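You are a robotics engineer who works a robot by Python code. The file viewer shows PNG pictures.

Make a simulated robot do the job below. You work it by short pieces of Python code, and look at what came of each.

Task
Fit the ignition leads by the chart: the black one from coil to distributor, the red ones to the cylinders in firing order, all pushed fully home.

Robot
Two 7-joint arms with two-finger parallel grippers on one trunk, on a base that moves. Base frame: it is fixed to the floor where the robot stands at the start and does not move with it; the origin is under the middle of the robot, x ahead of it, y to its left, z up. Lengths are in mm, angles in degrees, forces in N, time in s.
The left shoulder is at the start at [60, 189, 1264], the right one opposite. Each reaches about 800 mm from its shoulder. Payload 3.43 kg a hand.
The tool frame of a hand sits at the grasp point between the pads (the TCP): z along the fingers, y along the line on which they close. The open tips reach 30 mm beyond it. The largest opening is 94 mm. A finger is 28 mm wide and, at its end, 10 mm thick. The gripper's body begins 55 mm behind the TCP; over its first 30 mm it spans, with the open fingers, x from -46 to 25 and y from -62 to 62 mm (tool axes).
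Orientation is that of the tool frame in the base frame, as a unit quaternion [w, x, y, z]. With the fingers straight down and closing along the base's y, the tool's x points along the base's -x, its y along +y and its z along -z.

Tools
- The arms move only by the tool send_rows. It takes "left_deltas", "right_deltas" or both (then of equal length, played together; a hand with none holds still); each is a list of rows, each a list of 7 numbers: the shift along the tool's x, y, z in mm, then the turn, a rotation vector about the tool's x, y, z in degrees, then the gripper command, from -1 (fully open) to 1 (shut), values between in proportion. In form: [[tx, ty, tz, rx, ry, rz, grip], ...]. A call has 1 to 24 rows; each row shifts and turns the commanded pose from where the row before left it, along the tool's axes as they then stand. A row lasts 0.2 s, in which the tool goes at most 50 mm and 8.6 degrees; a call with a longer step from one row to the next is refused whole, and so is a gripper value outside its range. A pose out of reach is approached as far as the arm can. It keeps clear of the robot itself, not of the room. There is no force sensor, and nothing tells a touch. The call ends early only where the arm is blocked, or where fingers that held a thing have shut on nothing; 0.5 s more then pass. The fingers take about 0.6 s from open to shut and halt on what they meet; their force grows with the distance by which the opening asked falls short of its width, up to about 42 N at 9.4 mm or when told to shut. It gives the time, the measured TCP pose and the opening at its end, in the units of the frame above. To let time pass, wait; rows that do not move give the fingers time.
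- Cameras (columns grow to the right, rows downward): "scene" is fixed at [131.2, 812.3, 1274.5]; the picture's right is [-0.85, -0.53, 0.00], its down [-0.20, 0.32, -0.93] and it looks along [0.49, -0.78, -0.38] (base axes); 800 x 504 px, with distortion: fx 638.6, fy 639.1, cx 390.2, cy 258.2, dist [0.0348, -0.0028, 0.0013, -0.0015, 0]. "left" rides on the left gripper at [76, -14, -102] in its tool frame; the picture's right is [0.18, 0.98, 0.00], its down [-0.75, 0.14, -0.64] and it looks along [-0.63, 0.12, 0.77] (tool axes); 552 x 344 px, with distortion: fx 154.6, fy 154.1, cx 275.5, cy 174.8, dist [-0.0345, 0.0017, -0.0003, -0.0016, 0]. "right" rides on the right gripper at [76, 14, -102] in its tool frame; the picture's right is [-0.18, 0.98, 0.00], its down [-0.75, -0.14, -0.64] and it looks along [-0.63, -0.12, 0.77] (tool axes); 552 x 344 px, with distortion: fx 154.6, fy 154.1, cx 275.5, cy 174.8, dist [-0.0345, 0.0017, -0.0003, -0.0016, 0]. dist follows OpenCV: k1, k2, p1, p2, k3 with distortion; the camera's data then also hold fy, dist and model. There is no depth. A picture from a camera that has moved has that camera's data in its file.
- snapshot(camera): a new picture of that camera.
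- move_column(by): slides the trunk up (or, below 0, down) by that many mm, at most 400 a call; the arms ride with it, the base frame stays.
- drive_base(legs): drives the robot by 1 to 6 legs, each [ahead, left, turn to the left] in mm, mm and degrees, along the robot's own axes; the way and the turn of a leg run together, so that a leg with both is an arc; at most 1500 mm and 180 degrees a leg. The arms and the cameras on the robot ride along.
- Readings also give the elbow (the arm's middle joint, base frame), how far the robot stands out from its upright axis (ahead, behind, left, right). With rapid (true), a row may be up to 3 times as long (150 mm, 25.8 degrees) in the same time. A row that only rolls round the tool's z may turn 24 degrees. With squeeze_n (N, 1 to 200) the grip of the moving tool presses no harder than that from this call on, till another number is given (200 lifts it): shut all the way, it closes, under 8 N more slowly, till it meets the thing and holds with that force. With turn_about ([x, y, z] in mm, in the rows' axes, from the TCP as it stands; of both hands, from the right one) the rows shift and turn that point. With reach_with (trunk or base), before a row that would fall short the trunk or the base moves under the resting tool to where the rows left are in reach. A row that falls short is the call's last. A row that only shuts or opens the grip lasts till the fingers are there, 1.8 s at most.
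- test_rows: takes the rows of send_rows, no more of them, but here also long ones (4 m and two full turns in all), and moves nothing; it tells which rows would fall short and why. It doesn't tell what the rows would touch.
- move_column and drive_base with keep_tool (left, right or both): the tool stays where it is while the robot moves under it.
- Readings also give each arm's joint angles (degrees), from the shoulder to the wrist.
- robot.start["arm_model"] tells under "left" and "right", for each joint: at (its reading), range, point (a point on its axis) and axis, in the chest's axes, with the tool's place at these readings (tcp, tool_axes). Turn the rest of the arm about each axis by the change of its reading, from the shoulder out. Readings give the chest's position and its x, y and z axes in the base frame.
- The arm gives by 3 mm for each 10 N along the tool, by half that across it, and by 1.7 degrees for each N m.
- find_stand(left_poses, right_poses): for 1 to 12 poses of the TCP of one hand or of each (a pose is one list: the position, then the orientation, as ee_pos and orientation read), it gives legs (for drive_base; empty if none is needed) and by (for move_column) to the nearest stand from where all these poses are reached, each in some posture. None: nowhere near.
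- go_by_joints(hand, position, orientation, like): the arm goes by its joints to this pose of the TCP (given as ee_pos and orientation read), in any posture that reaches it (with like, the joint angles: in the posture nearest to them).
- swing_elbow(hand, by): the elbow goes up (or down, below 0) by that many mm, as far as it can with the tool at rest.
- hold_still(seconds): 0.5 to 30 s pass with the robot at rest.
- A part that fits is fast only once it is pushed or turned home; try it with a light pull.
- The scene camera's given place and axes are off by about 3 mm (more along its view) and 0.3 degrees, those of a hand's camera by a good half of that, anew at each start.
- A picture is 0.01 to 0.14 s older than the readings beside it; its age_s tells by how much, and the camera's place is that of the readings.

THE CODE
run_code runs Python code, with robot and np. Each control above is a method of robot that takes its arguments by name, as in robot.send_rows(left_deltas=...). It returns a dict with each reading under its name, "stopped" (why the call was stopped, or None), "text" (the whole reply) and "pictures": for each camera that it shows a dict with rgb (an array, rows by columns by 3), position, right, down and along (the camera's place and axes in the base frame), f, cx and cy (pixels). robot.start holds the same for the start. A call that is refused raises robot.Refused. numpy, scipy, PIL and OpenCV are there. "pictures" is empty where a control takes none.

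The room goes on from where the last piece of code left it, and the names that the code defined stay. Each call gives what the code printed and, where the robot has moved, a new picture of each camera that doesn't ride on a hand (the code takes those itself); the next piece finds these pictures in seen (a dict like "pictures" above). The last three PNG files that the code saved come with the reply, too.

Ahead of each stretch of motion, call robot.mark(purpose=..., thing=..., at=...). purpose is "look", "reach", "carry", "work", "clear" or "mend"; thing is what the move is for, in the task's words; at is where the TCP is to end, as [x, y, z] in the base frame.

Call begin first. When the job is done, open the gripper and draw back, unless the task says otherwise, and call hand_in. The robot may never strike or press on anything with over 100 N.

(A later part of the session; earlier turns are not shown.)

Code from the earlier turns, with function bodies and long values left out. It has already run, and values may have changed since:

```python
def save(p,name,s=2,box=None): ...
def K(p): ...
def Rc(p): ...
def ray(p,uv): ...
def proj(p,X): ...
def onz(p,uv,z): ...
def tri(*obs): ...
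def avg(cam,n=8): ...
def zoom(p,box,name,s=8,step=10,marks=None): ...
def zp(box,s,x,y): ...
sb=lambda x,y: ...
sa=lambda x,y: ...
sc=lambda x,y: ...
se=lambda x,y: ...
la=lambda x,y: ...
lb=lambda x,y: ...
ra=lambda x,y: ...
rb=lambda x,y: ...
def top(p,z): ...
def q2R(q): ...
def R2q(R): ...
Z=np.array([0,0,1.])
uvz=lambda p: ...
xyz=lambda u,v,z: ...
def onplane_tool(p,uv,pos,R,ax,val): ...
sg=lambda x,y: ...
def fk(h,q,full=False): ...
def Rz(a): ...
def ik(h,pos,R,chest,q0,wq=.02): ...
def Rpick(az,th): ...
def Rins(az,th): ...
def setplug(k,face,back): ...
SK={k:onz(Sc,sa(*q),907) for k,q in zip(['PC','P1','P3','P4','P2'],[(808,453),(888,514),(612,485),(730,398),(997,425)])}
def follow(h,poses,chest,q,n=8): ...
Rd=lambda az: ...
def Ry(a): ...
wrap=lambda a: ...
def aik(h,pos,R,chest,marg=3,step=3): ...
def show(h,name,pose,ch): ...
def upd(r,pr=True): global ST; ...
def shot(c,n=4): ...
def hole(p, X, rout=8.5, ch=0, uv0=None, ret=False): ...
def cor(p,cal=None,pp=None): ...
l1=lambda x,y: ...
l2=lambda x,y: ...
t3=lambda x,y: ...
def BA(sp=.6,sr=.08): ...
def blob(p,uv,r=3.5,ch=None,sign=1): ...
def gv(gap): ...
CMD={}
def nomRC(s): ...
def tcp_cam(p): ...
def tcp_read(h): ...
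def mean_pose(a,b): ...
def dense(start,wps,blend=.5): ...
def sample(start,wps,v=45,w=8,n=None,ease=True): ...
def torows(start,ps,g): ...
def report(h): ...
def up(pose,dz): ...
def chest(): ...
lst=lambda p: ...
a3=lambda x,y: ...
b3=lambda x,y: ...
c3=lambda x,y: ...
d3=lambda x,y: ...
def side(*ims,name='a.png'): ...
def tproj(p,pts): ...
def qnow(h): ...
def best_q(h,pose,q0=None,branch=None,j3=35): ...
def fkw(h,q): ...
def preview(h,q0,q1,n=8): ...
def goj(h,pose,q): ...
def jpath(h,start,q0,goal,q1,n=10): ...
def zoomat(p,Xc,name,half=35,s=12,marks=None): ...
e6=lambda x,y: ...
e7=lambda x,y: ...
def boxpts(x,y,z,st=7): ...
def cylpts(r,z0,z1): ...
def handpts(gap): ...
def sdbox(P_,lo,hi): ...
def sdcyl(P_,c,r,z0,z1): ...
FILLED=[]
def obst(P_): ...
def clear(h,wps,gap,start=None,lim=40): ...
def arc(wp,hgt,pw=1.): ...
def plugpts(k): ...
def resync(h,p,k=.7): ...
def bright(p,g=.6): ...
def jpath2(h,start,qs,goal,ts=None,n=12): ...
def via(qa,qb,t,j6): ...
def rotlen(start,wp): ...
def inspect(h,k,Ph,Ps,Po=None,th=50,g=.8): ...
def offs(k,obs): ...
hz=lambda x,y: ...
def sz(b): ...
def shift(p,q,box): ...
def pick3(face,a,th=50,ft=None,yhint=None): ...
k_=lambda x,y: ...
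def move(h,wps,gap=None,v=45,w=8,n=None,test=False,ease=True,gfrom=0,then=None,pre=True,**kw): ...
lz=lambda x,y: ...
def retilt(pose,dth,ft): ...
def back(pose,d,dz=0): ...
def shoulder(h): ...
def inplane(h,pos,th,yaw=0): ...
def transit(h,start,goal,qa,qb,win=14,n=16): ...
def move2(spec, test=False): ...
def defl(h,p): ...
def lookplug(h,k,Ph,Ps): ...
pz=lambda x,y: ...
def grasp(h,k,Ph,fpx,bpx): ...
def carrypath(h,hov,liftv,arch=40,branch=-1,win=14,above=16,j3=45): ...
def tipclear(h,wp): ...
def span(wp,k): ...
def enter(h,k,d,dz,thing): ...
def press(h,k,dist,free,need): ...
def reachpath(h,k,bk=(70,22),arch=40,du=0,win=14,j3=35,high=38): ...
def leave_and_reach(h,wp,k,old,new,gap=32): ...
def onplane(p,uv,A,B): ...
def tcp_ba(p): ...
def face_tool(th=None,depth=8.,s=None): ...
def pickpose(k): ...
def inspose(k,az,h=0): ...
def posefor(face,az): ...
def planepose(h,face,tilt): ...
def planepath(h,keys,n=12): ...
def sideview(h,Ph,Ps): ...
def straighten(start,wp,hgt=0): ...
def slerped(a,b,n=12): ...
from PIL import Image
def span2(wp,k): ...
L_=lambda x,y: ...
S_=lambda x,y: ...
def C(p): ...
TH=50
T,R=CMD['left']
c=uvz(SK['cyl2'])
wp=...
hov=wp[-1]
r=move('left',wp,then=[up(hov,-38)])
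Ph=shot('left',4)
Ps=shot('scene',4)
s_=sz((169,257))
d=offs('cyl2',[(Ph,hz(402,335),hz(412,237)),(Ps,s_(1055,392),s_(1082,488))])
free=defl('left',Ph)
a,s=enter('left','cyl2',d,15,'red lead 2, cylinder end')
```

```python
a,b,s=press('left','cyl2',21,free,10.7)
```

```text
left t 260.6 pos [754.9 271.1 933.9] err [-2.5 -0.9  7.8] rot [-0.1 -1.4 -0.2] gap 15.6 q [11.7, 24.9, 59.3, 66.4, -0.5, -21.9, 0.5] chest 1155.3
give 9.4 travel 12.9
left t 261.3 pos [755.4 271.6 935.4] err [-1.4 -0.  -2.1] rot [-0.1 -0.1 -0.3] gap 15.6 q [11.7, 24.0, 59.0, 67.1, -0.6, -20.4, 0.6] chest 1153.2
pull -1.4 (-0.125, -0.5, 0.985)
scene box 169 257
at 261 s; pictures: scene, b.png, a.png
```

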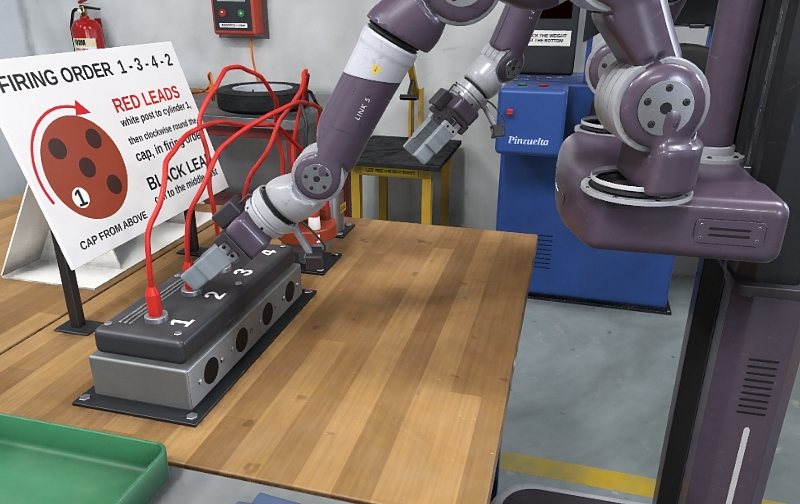

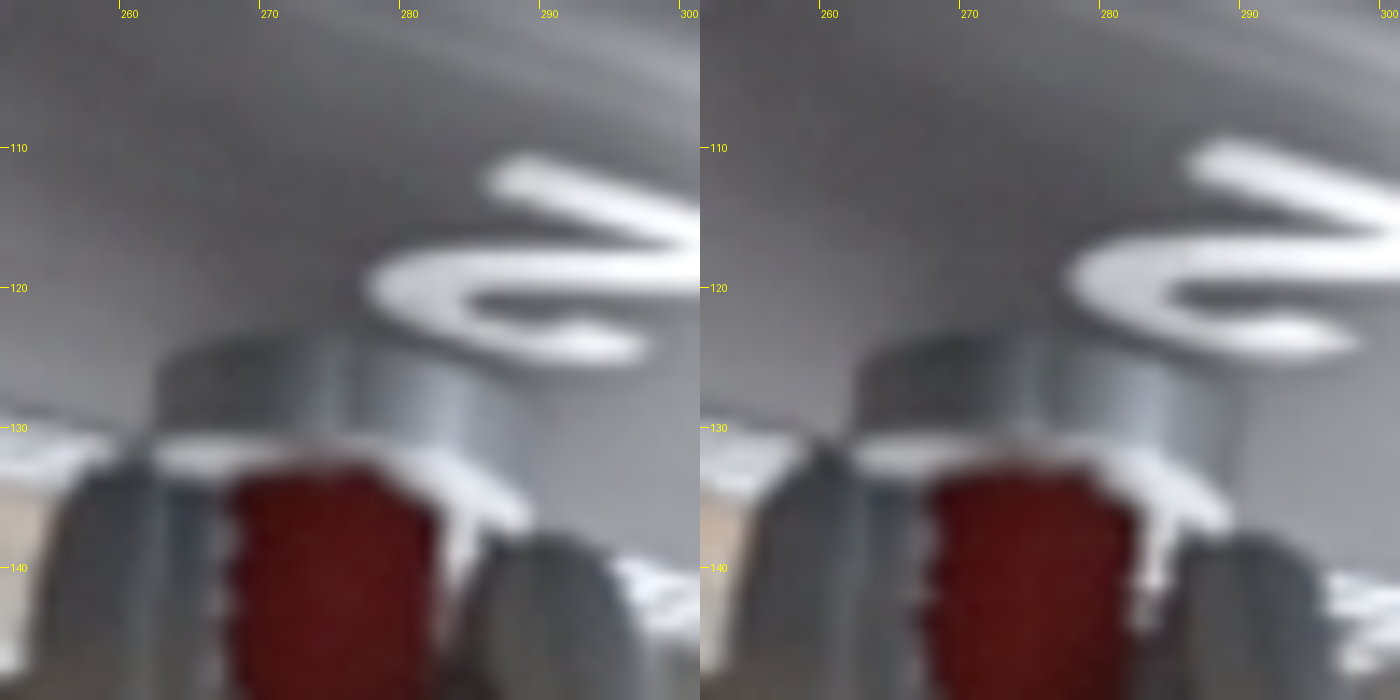

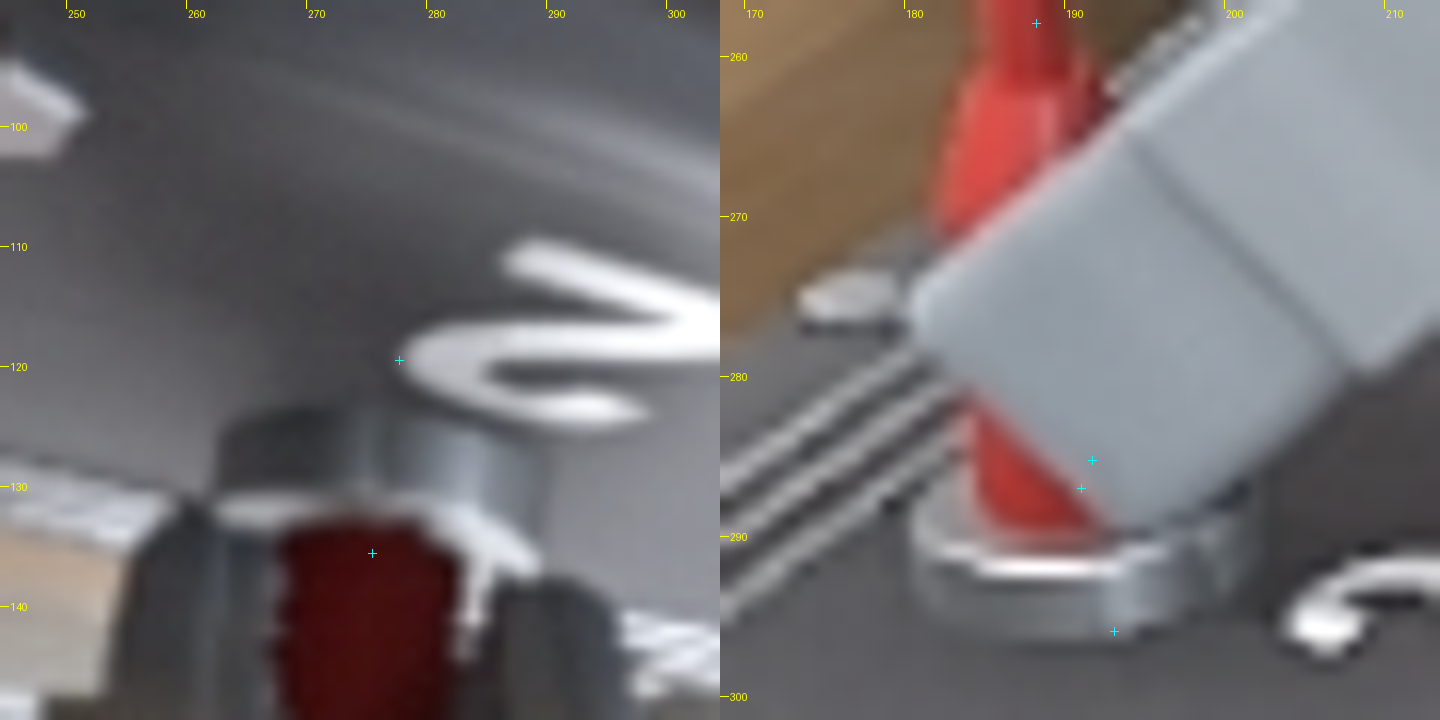

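```python
FILLED.append('cyl2') if isinstance(FILLED,list) else FILLED.add('cyl2')
f,a_=face_tool()
base=up(CMD['left'],-1.6)
r1=back(base,70,22)
r2=back(retilt(base,-6,f),210,60)
wpL=[r1,r2]
ok=move('left',wpL,gap=60,test=True); clear('left',wpL,34)
if ok:
    robot.mark(purpose='clear',thing='red lead 2, cylinder end',at=lst(r2[0]))
    move('left',[base],gap=34,n=2)
    move('left',wpL,gap=70,gfrom=3,v=35)
Ps=shot('scene',3);Pl=shot('left',6);Ps=shot('scene',8);Pr=shot('right',6)
I=lambda p:Image.fromarray(np.clip(np.asarray(p['rgb']),0,255).astype(np.uint8))
I(Ps).crop((120,40,380,340)).resize((1300,1500),Image.LANCZOS).save('s.png')
I(Pl).rotate(180).resize((1656,1032),Image.LANCZOS).save('h.png')
I(Pr).rotate(180).crop((140,130,400,290)).resize((1560,960),Image.LANCZOS).save('a.png')
```

```text
6 every row is in reach
{'engine': (11.6, 'fing', '1/16'), 'plugcyl3': (37.2, 'fing', '1/16'), 'plugcyl2': (8.1, 'fing', '1/16')}
left t 262.2 pos [754.8 272.6 936.5] err [-2.   1.   0.6] rot [ 0.1 -0.  -0.2] gap 34.5 q [11.9, 24.1, 58.8, 67.1, -1.2, -20.0, 1.1] chest 1154.4
left t 264.4 pos [575.6 166.8 996.9] err [-1.5 -2.7 -1.3] rot [ 0.1 -0.2 -0.1] gap 70.6 q [11.2, -7.8, 52.4, 124.6, 0.3, -33.4, 0.0] chest 1157.3
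at 264 s; pictures: scene, s.png, h.png, a.png
```

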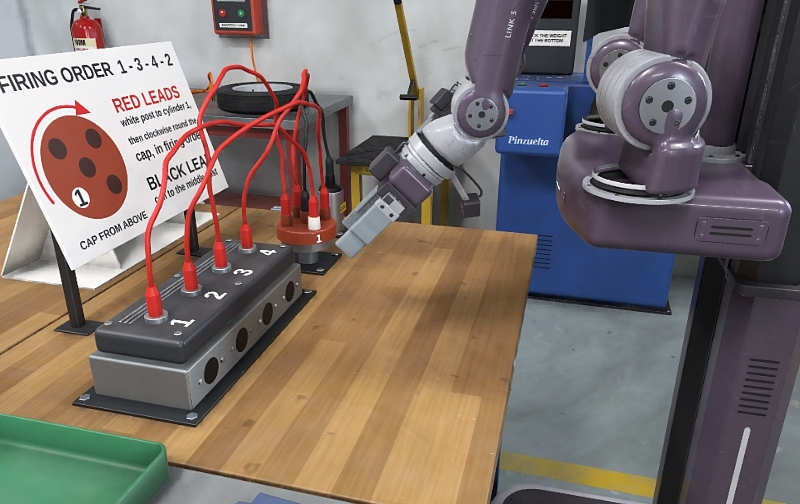

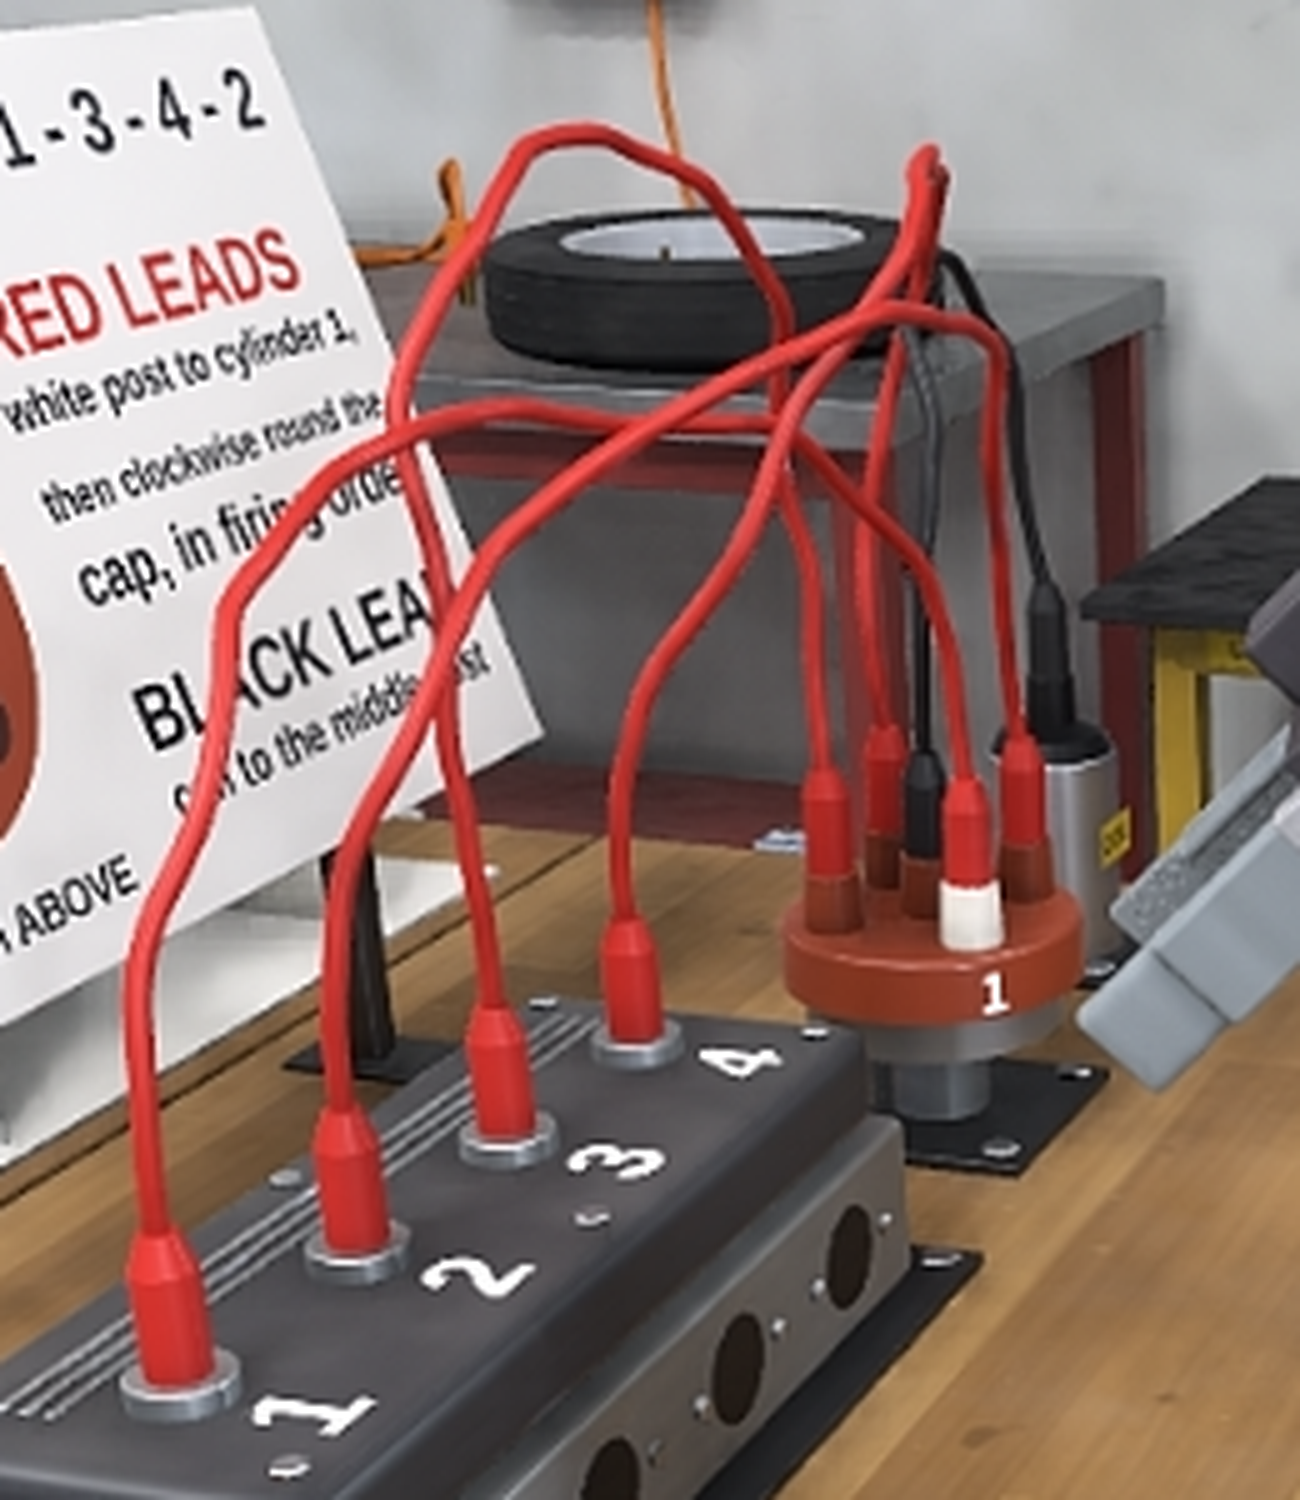

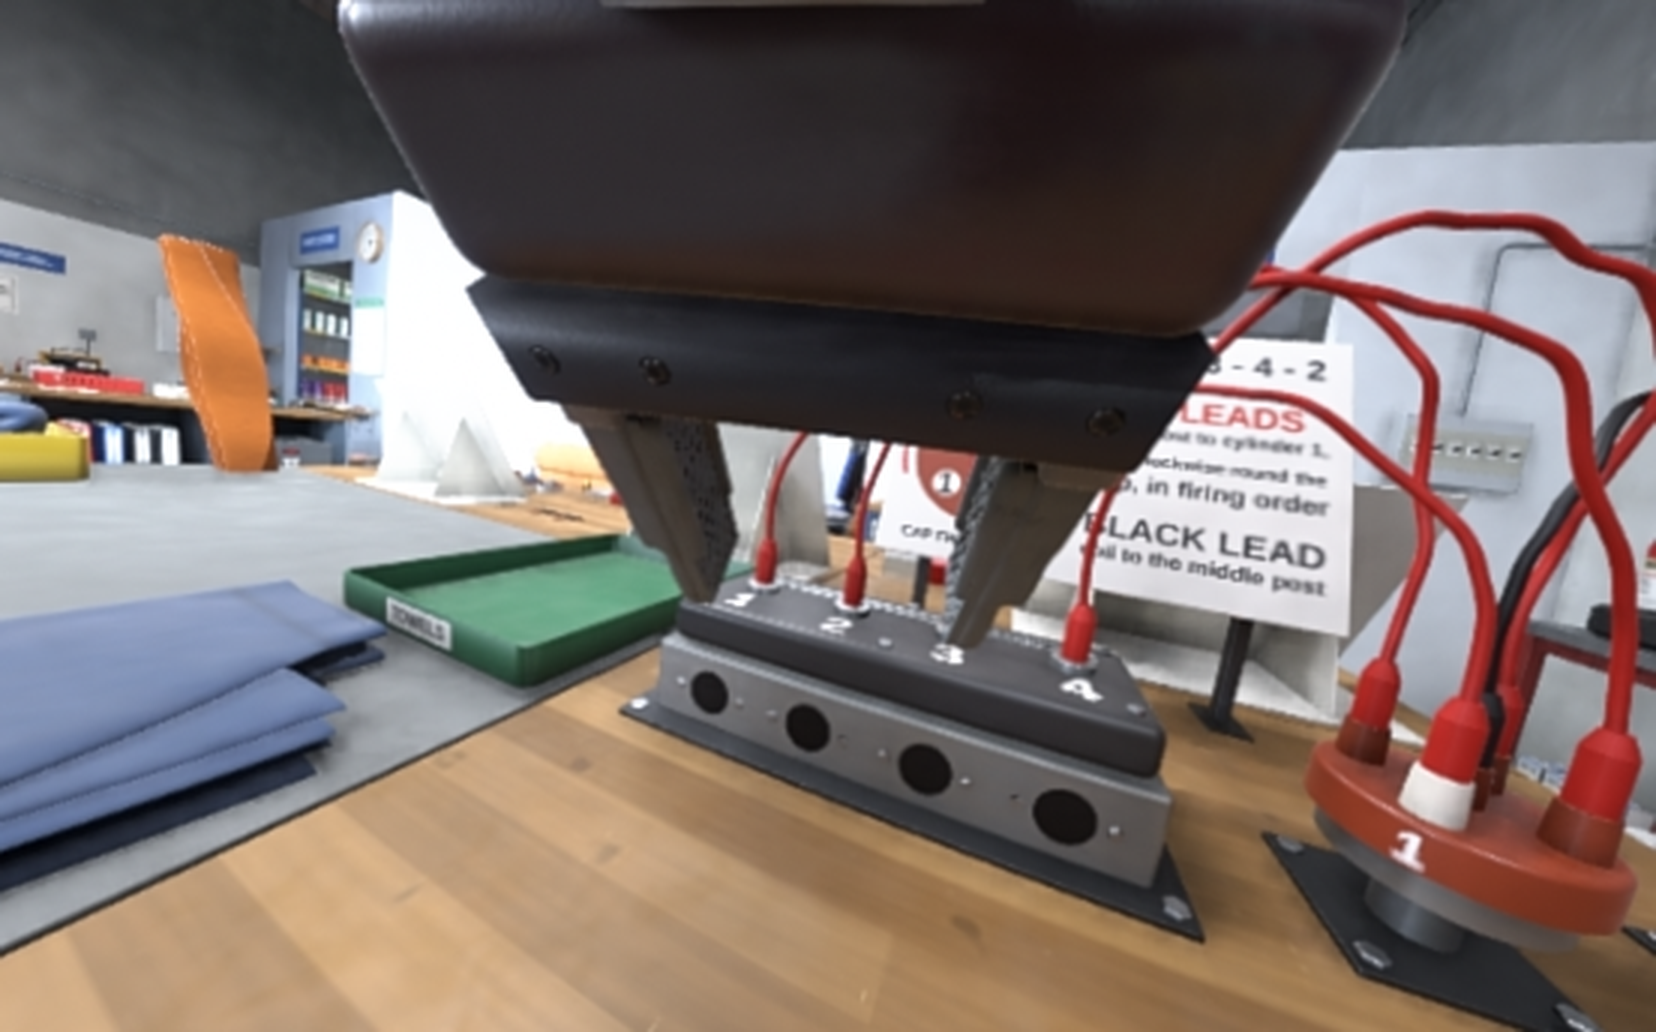

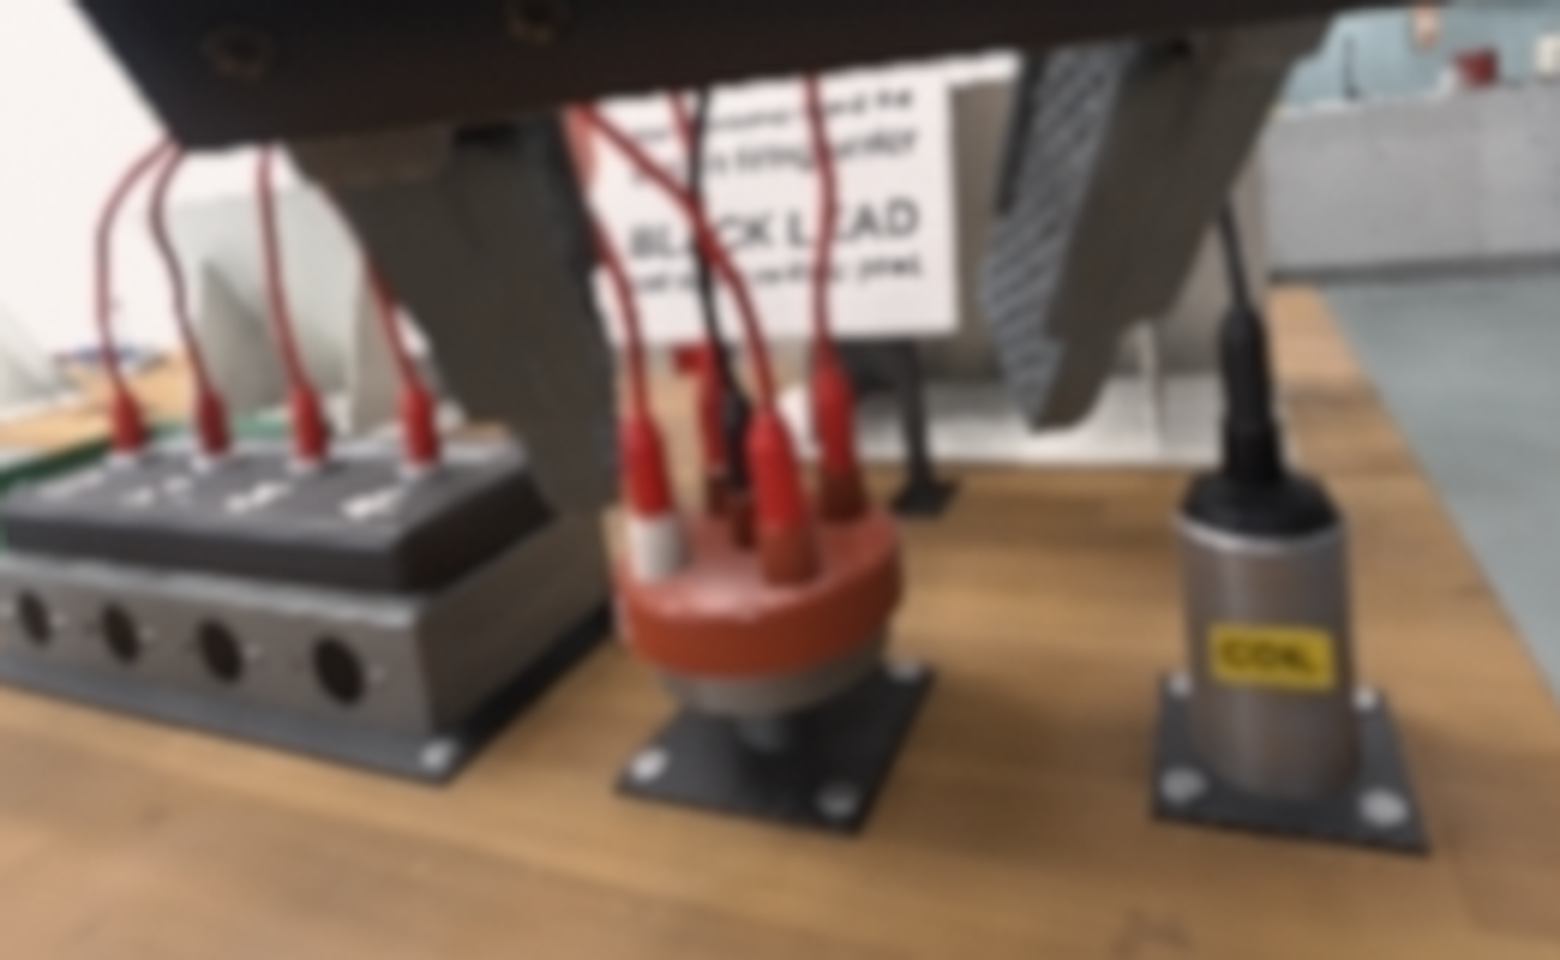

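```python
from PIL import ImageDraw
pc=cor(Ps)
img=Image.fromarray(np.clip(255*(np.asarray(Ps['rgb'],float)/255)**0.75,0,255).astype(np.uint8))
W=Image.new('RGB',(5*312,2*600))
for i,k in enumerate(['cyl1','cyl2','cyl3','cyl4','coil','P1','P3','P4','P2','PC']):
    c0=np.ravel(proj(pc,SK[k]+18*Z))[:2]
    x0,y0=int(c0[0])-13,int(c0[1])-25
    t=img.crop((x0,y0,x0+26,y0+50)).resize((312,600),Image.BICUBIC);dr=ImageDraw.Draw(t)
    v=np.array(pc['position'])-SK[k];v[2]=0;v/=np.linalg.norm(v)
    for X in (SK[k]+8.5*v,SK[k]+8.5*v+28*Z,SK[k]+5*v+40*Z):
        u=np.ravel(proj(pc,X))[:2];x,y=(u[0]-x0+.5)*12,(u[1]-y0+.5)*12
        dr.line((x-14,y,x+14,y),fill=(0,255,255))
    dr.text((5,5),k,fill=(255,255,0))
    W.paste(t,((i%5)*312,(i//5)*600))
W.save('a.png')
```

```text
at 264 s; pictures: a.png
```

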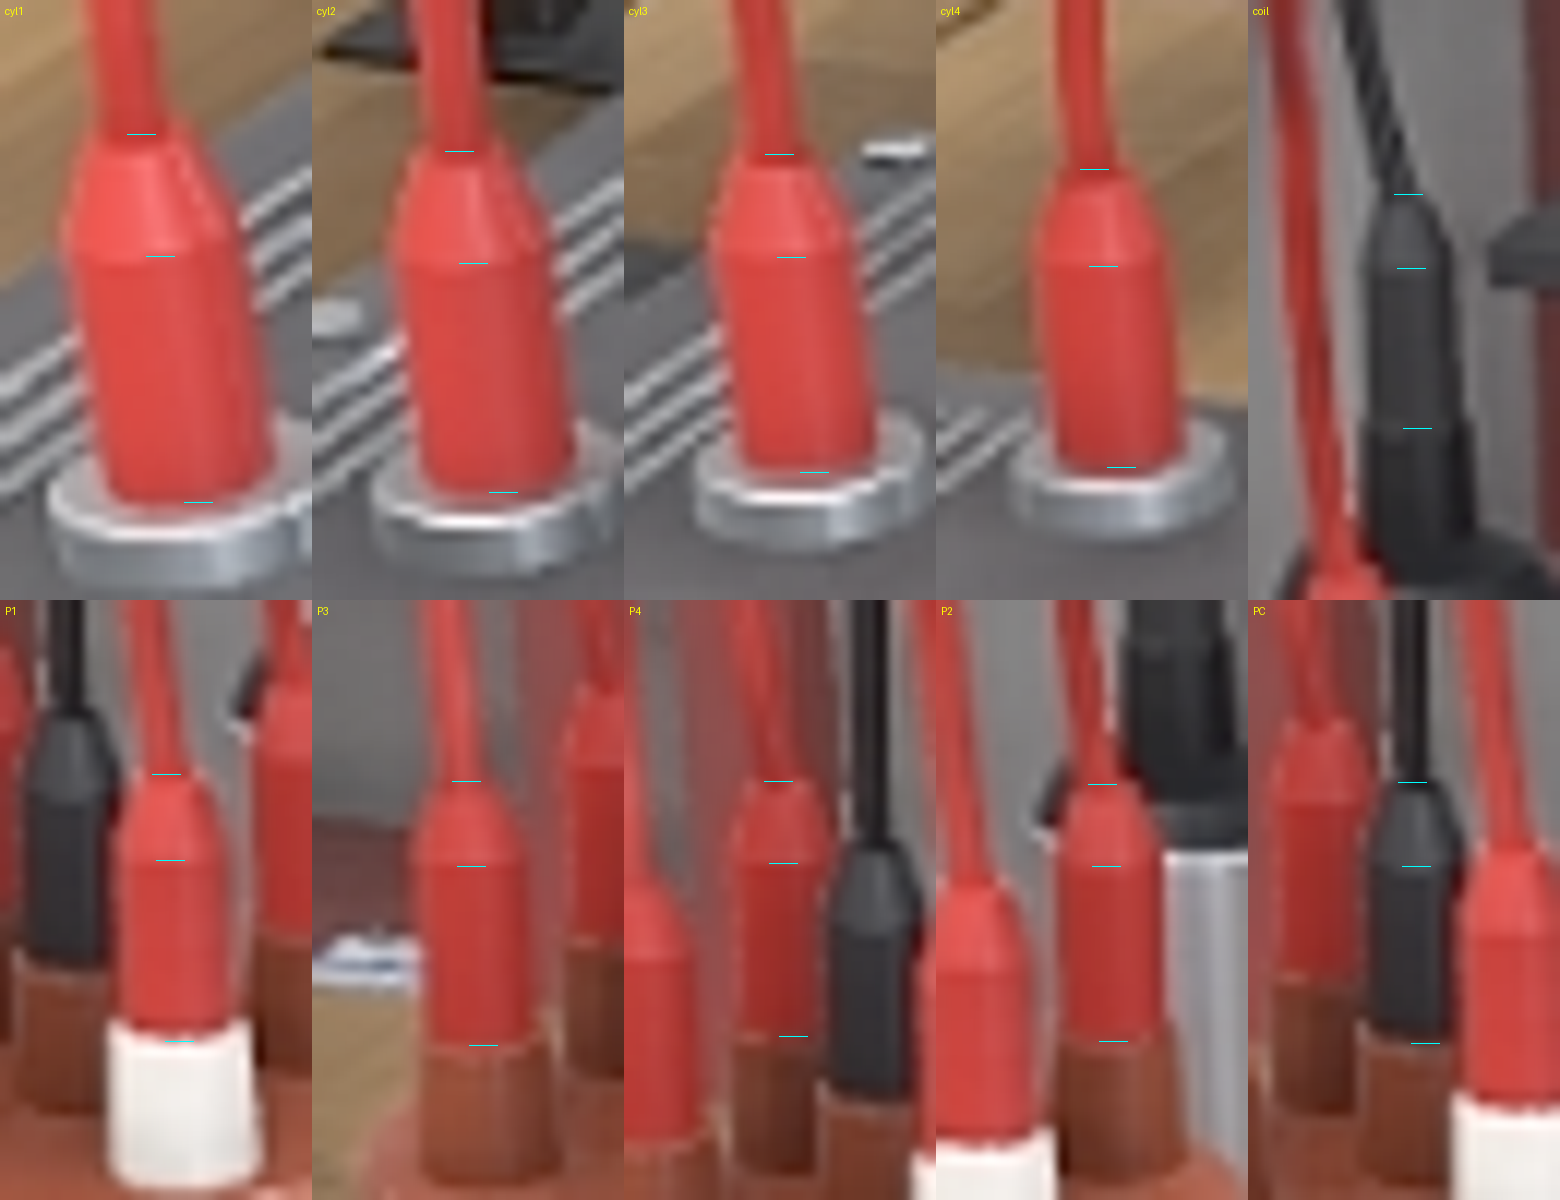

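Request:
hand_in()

```text
Handed in.
```

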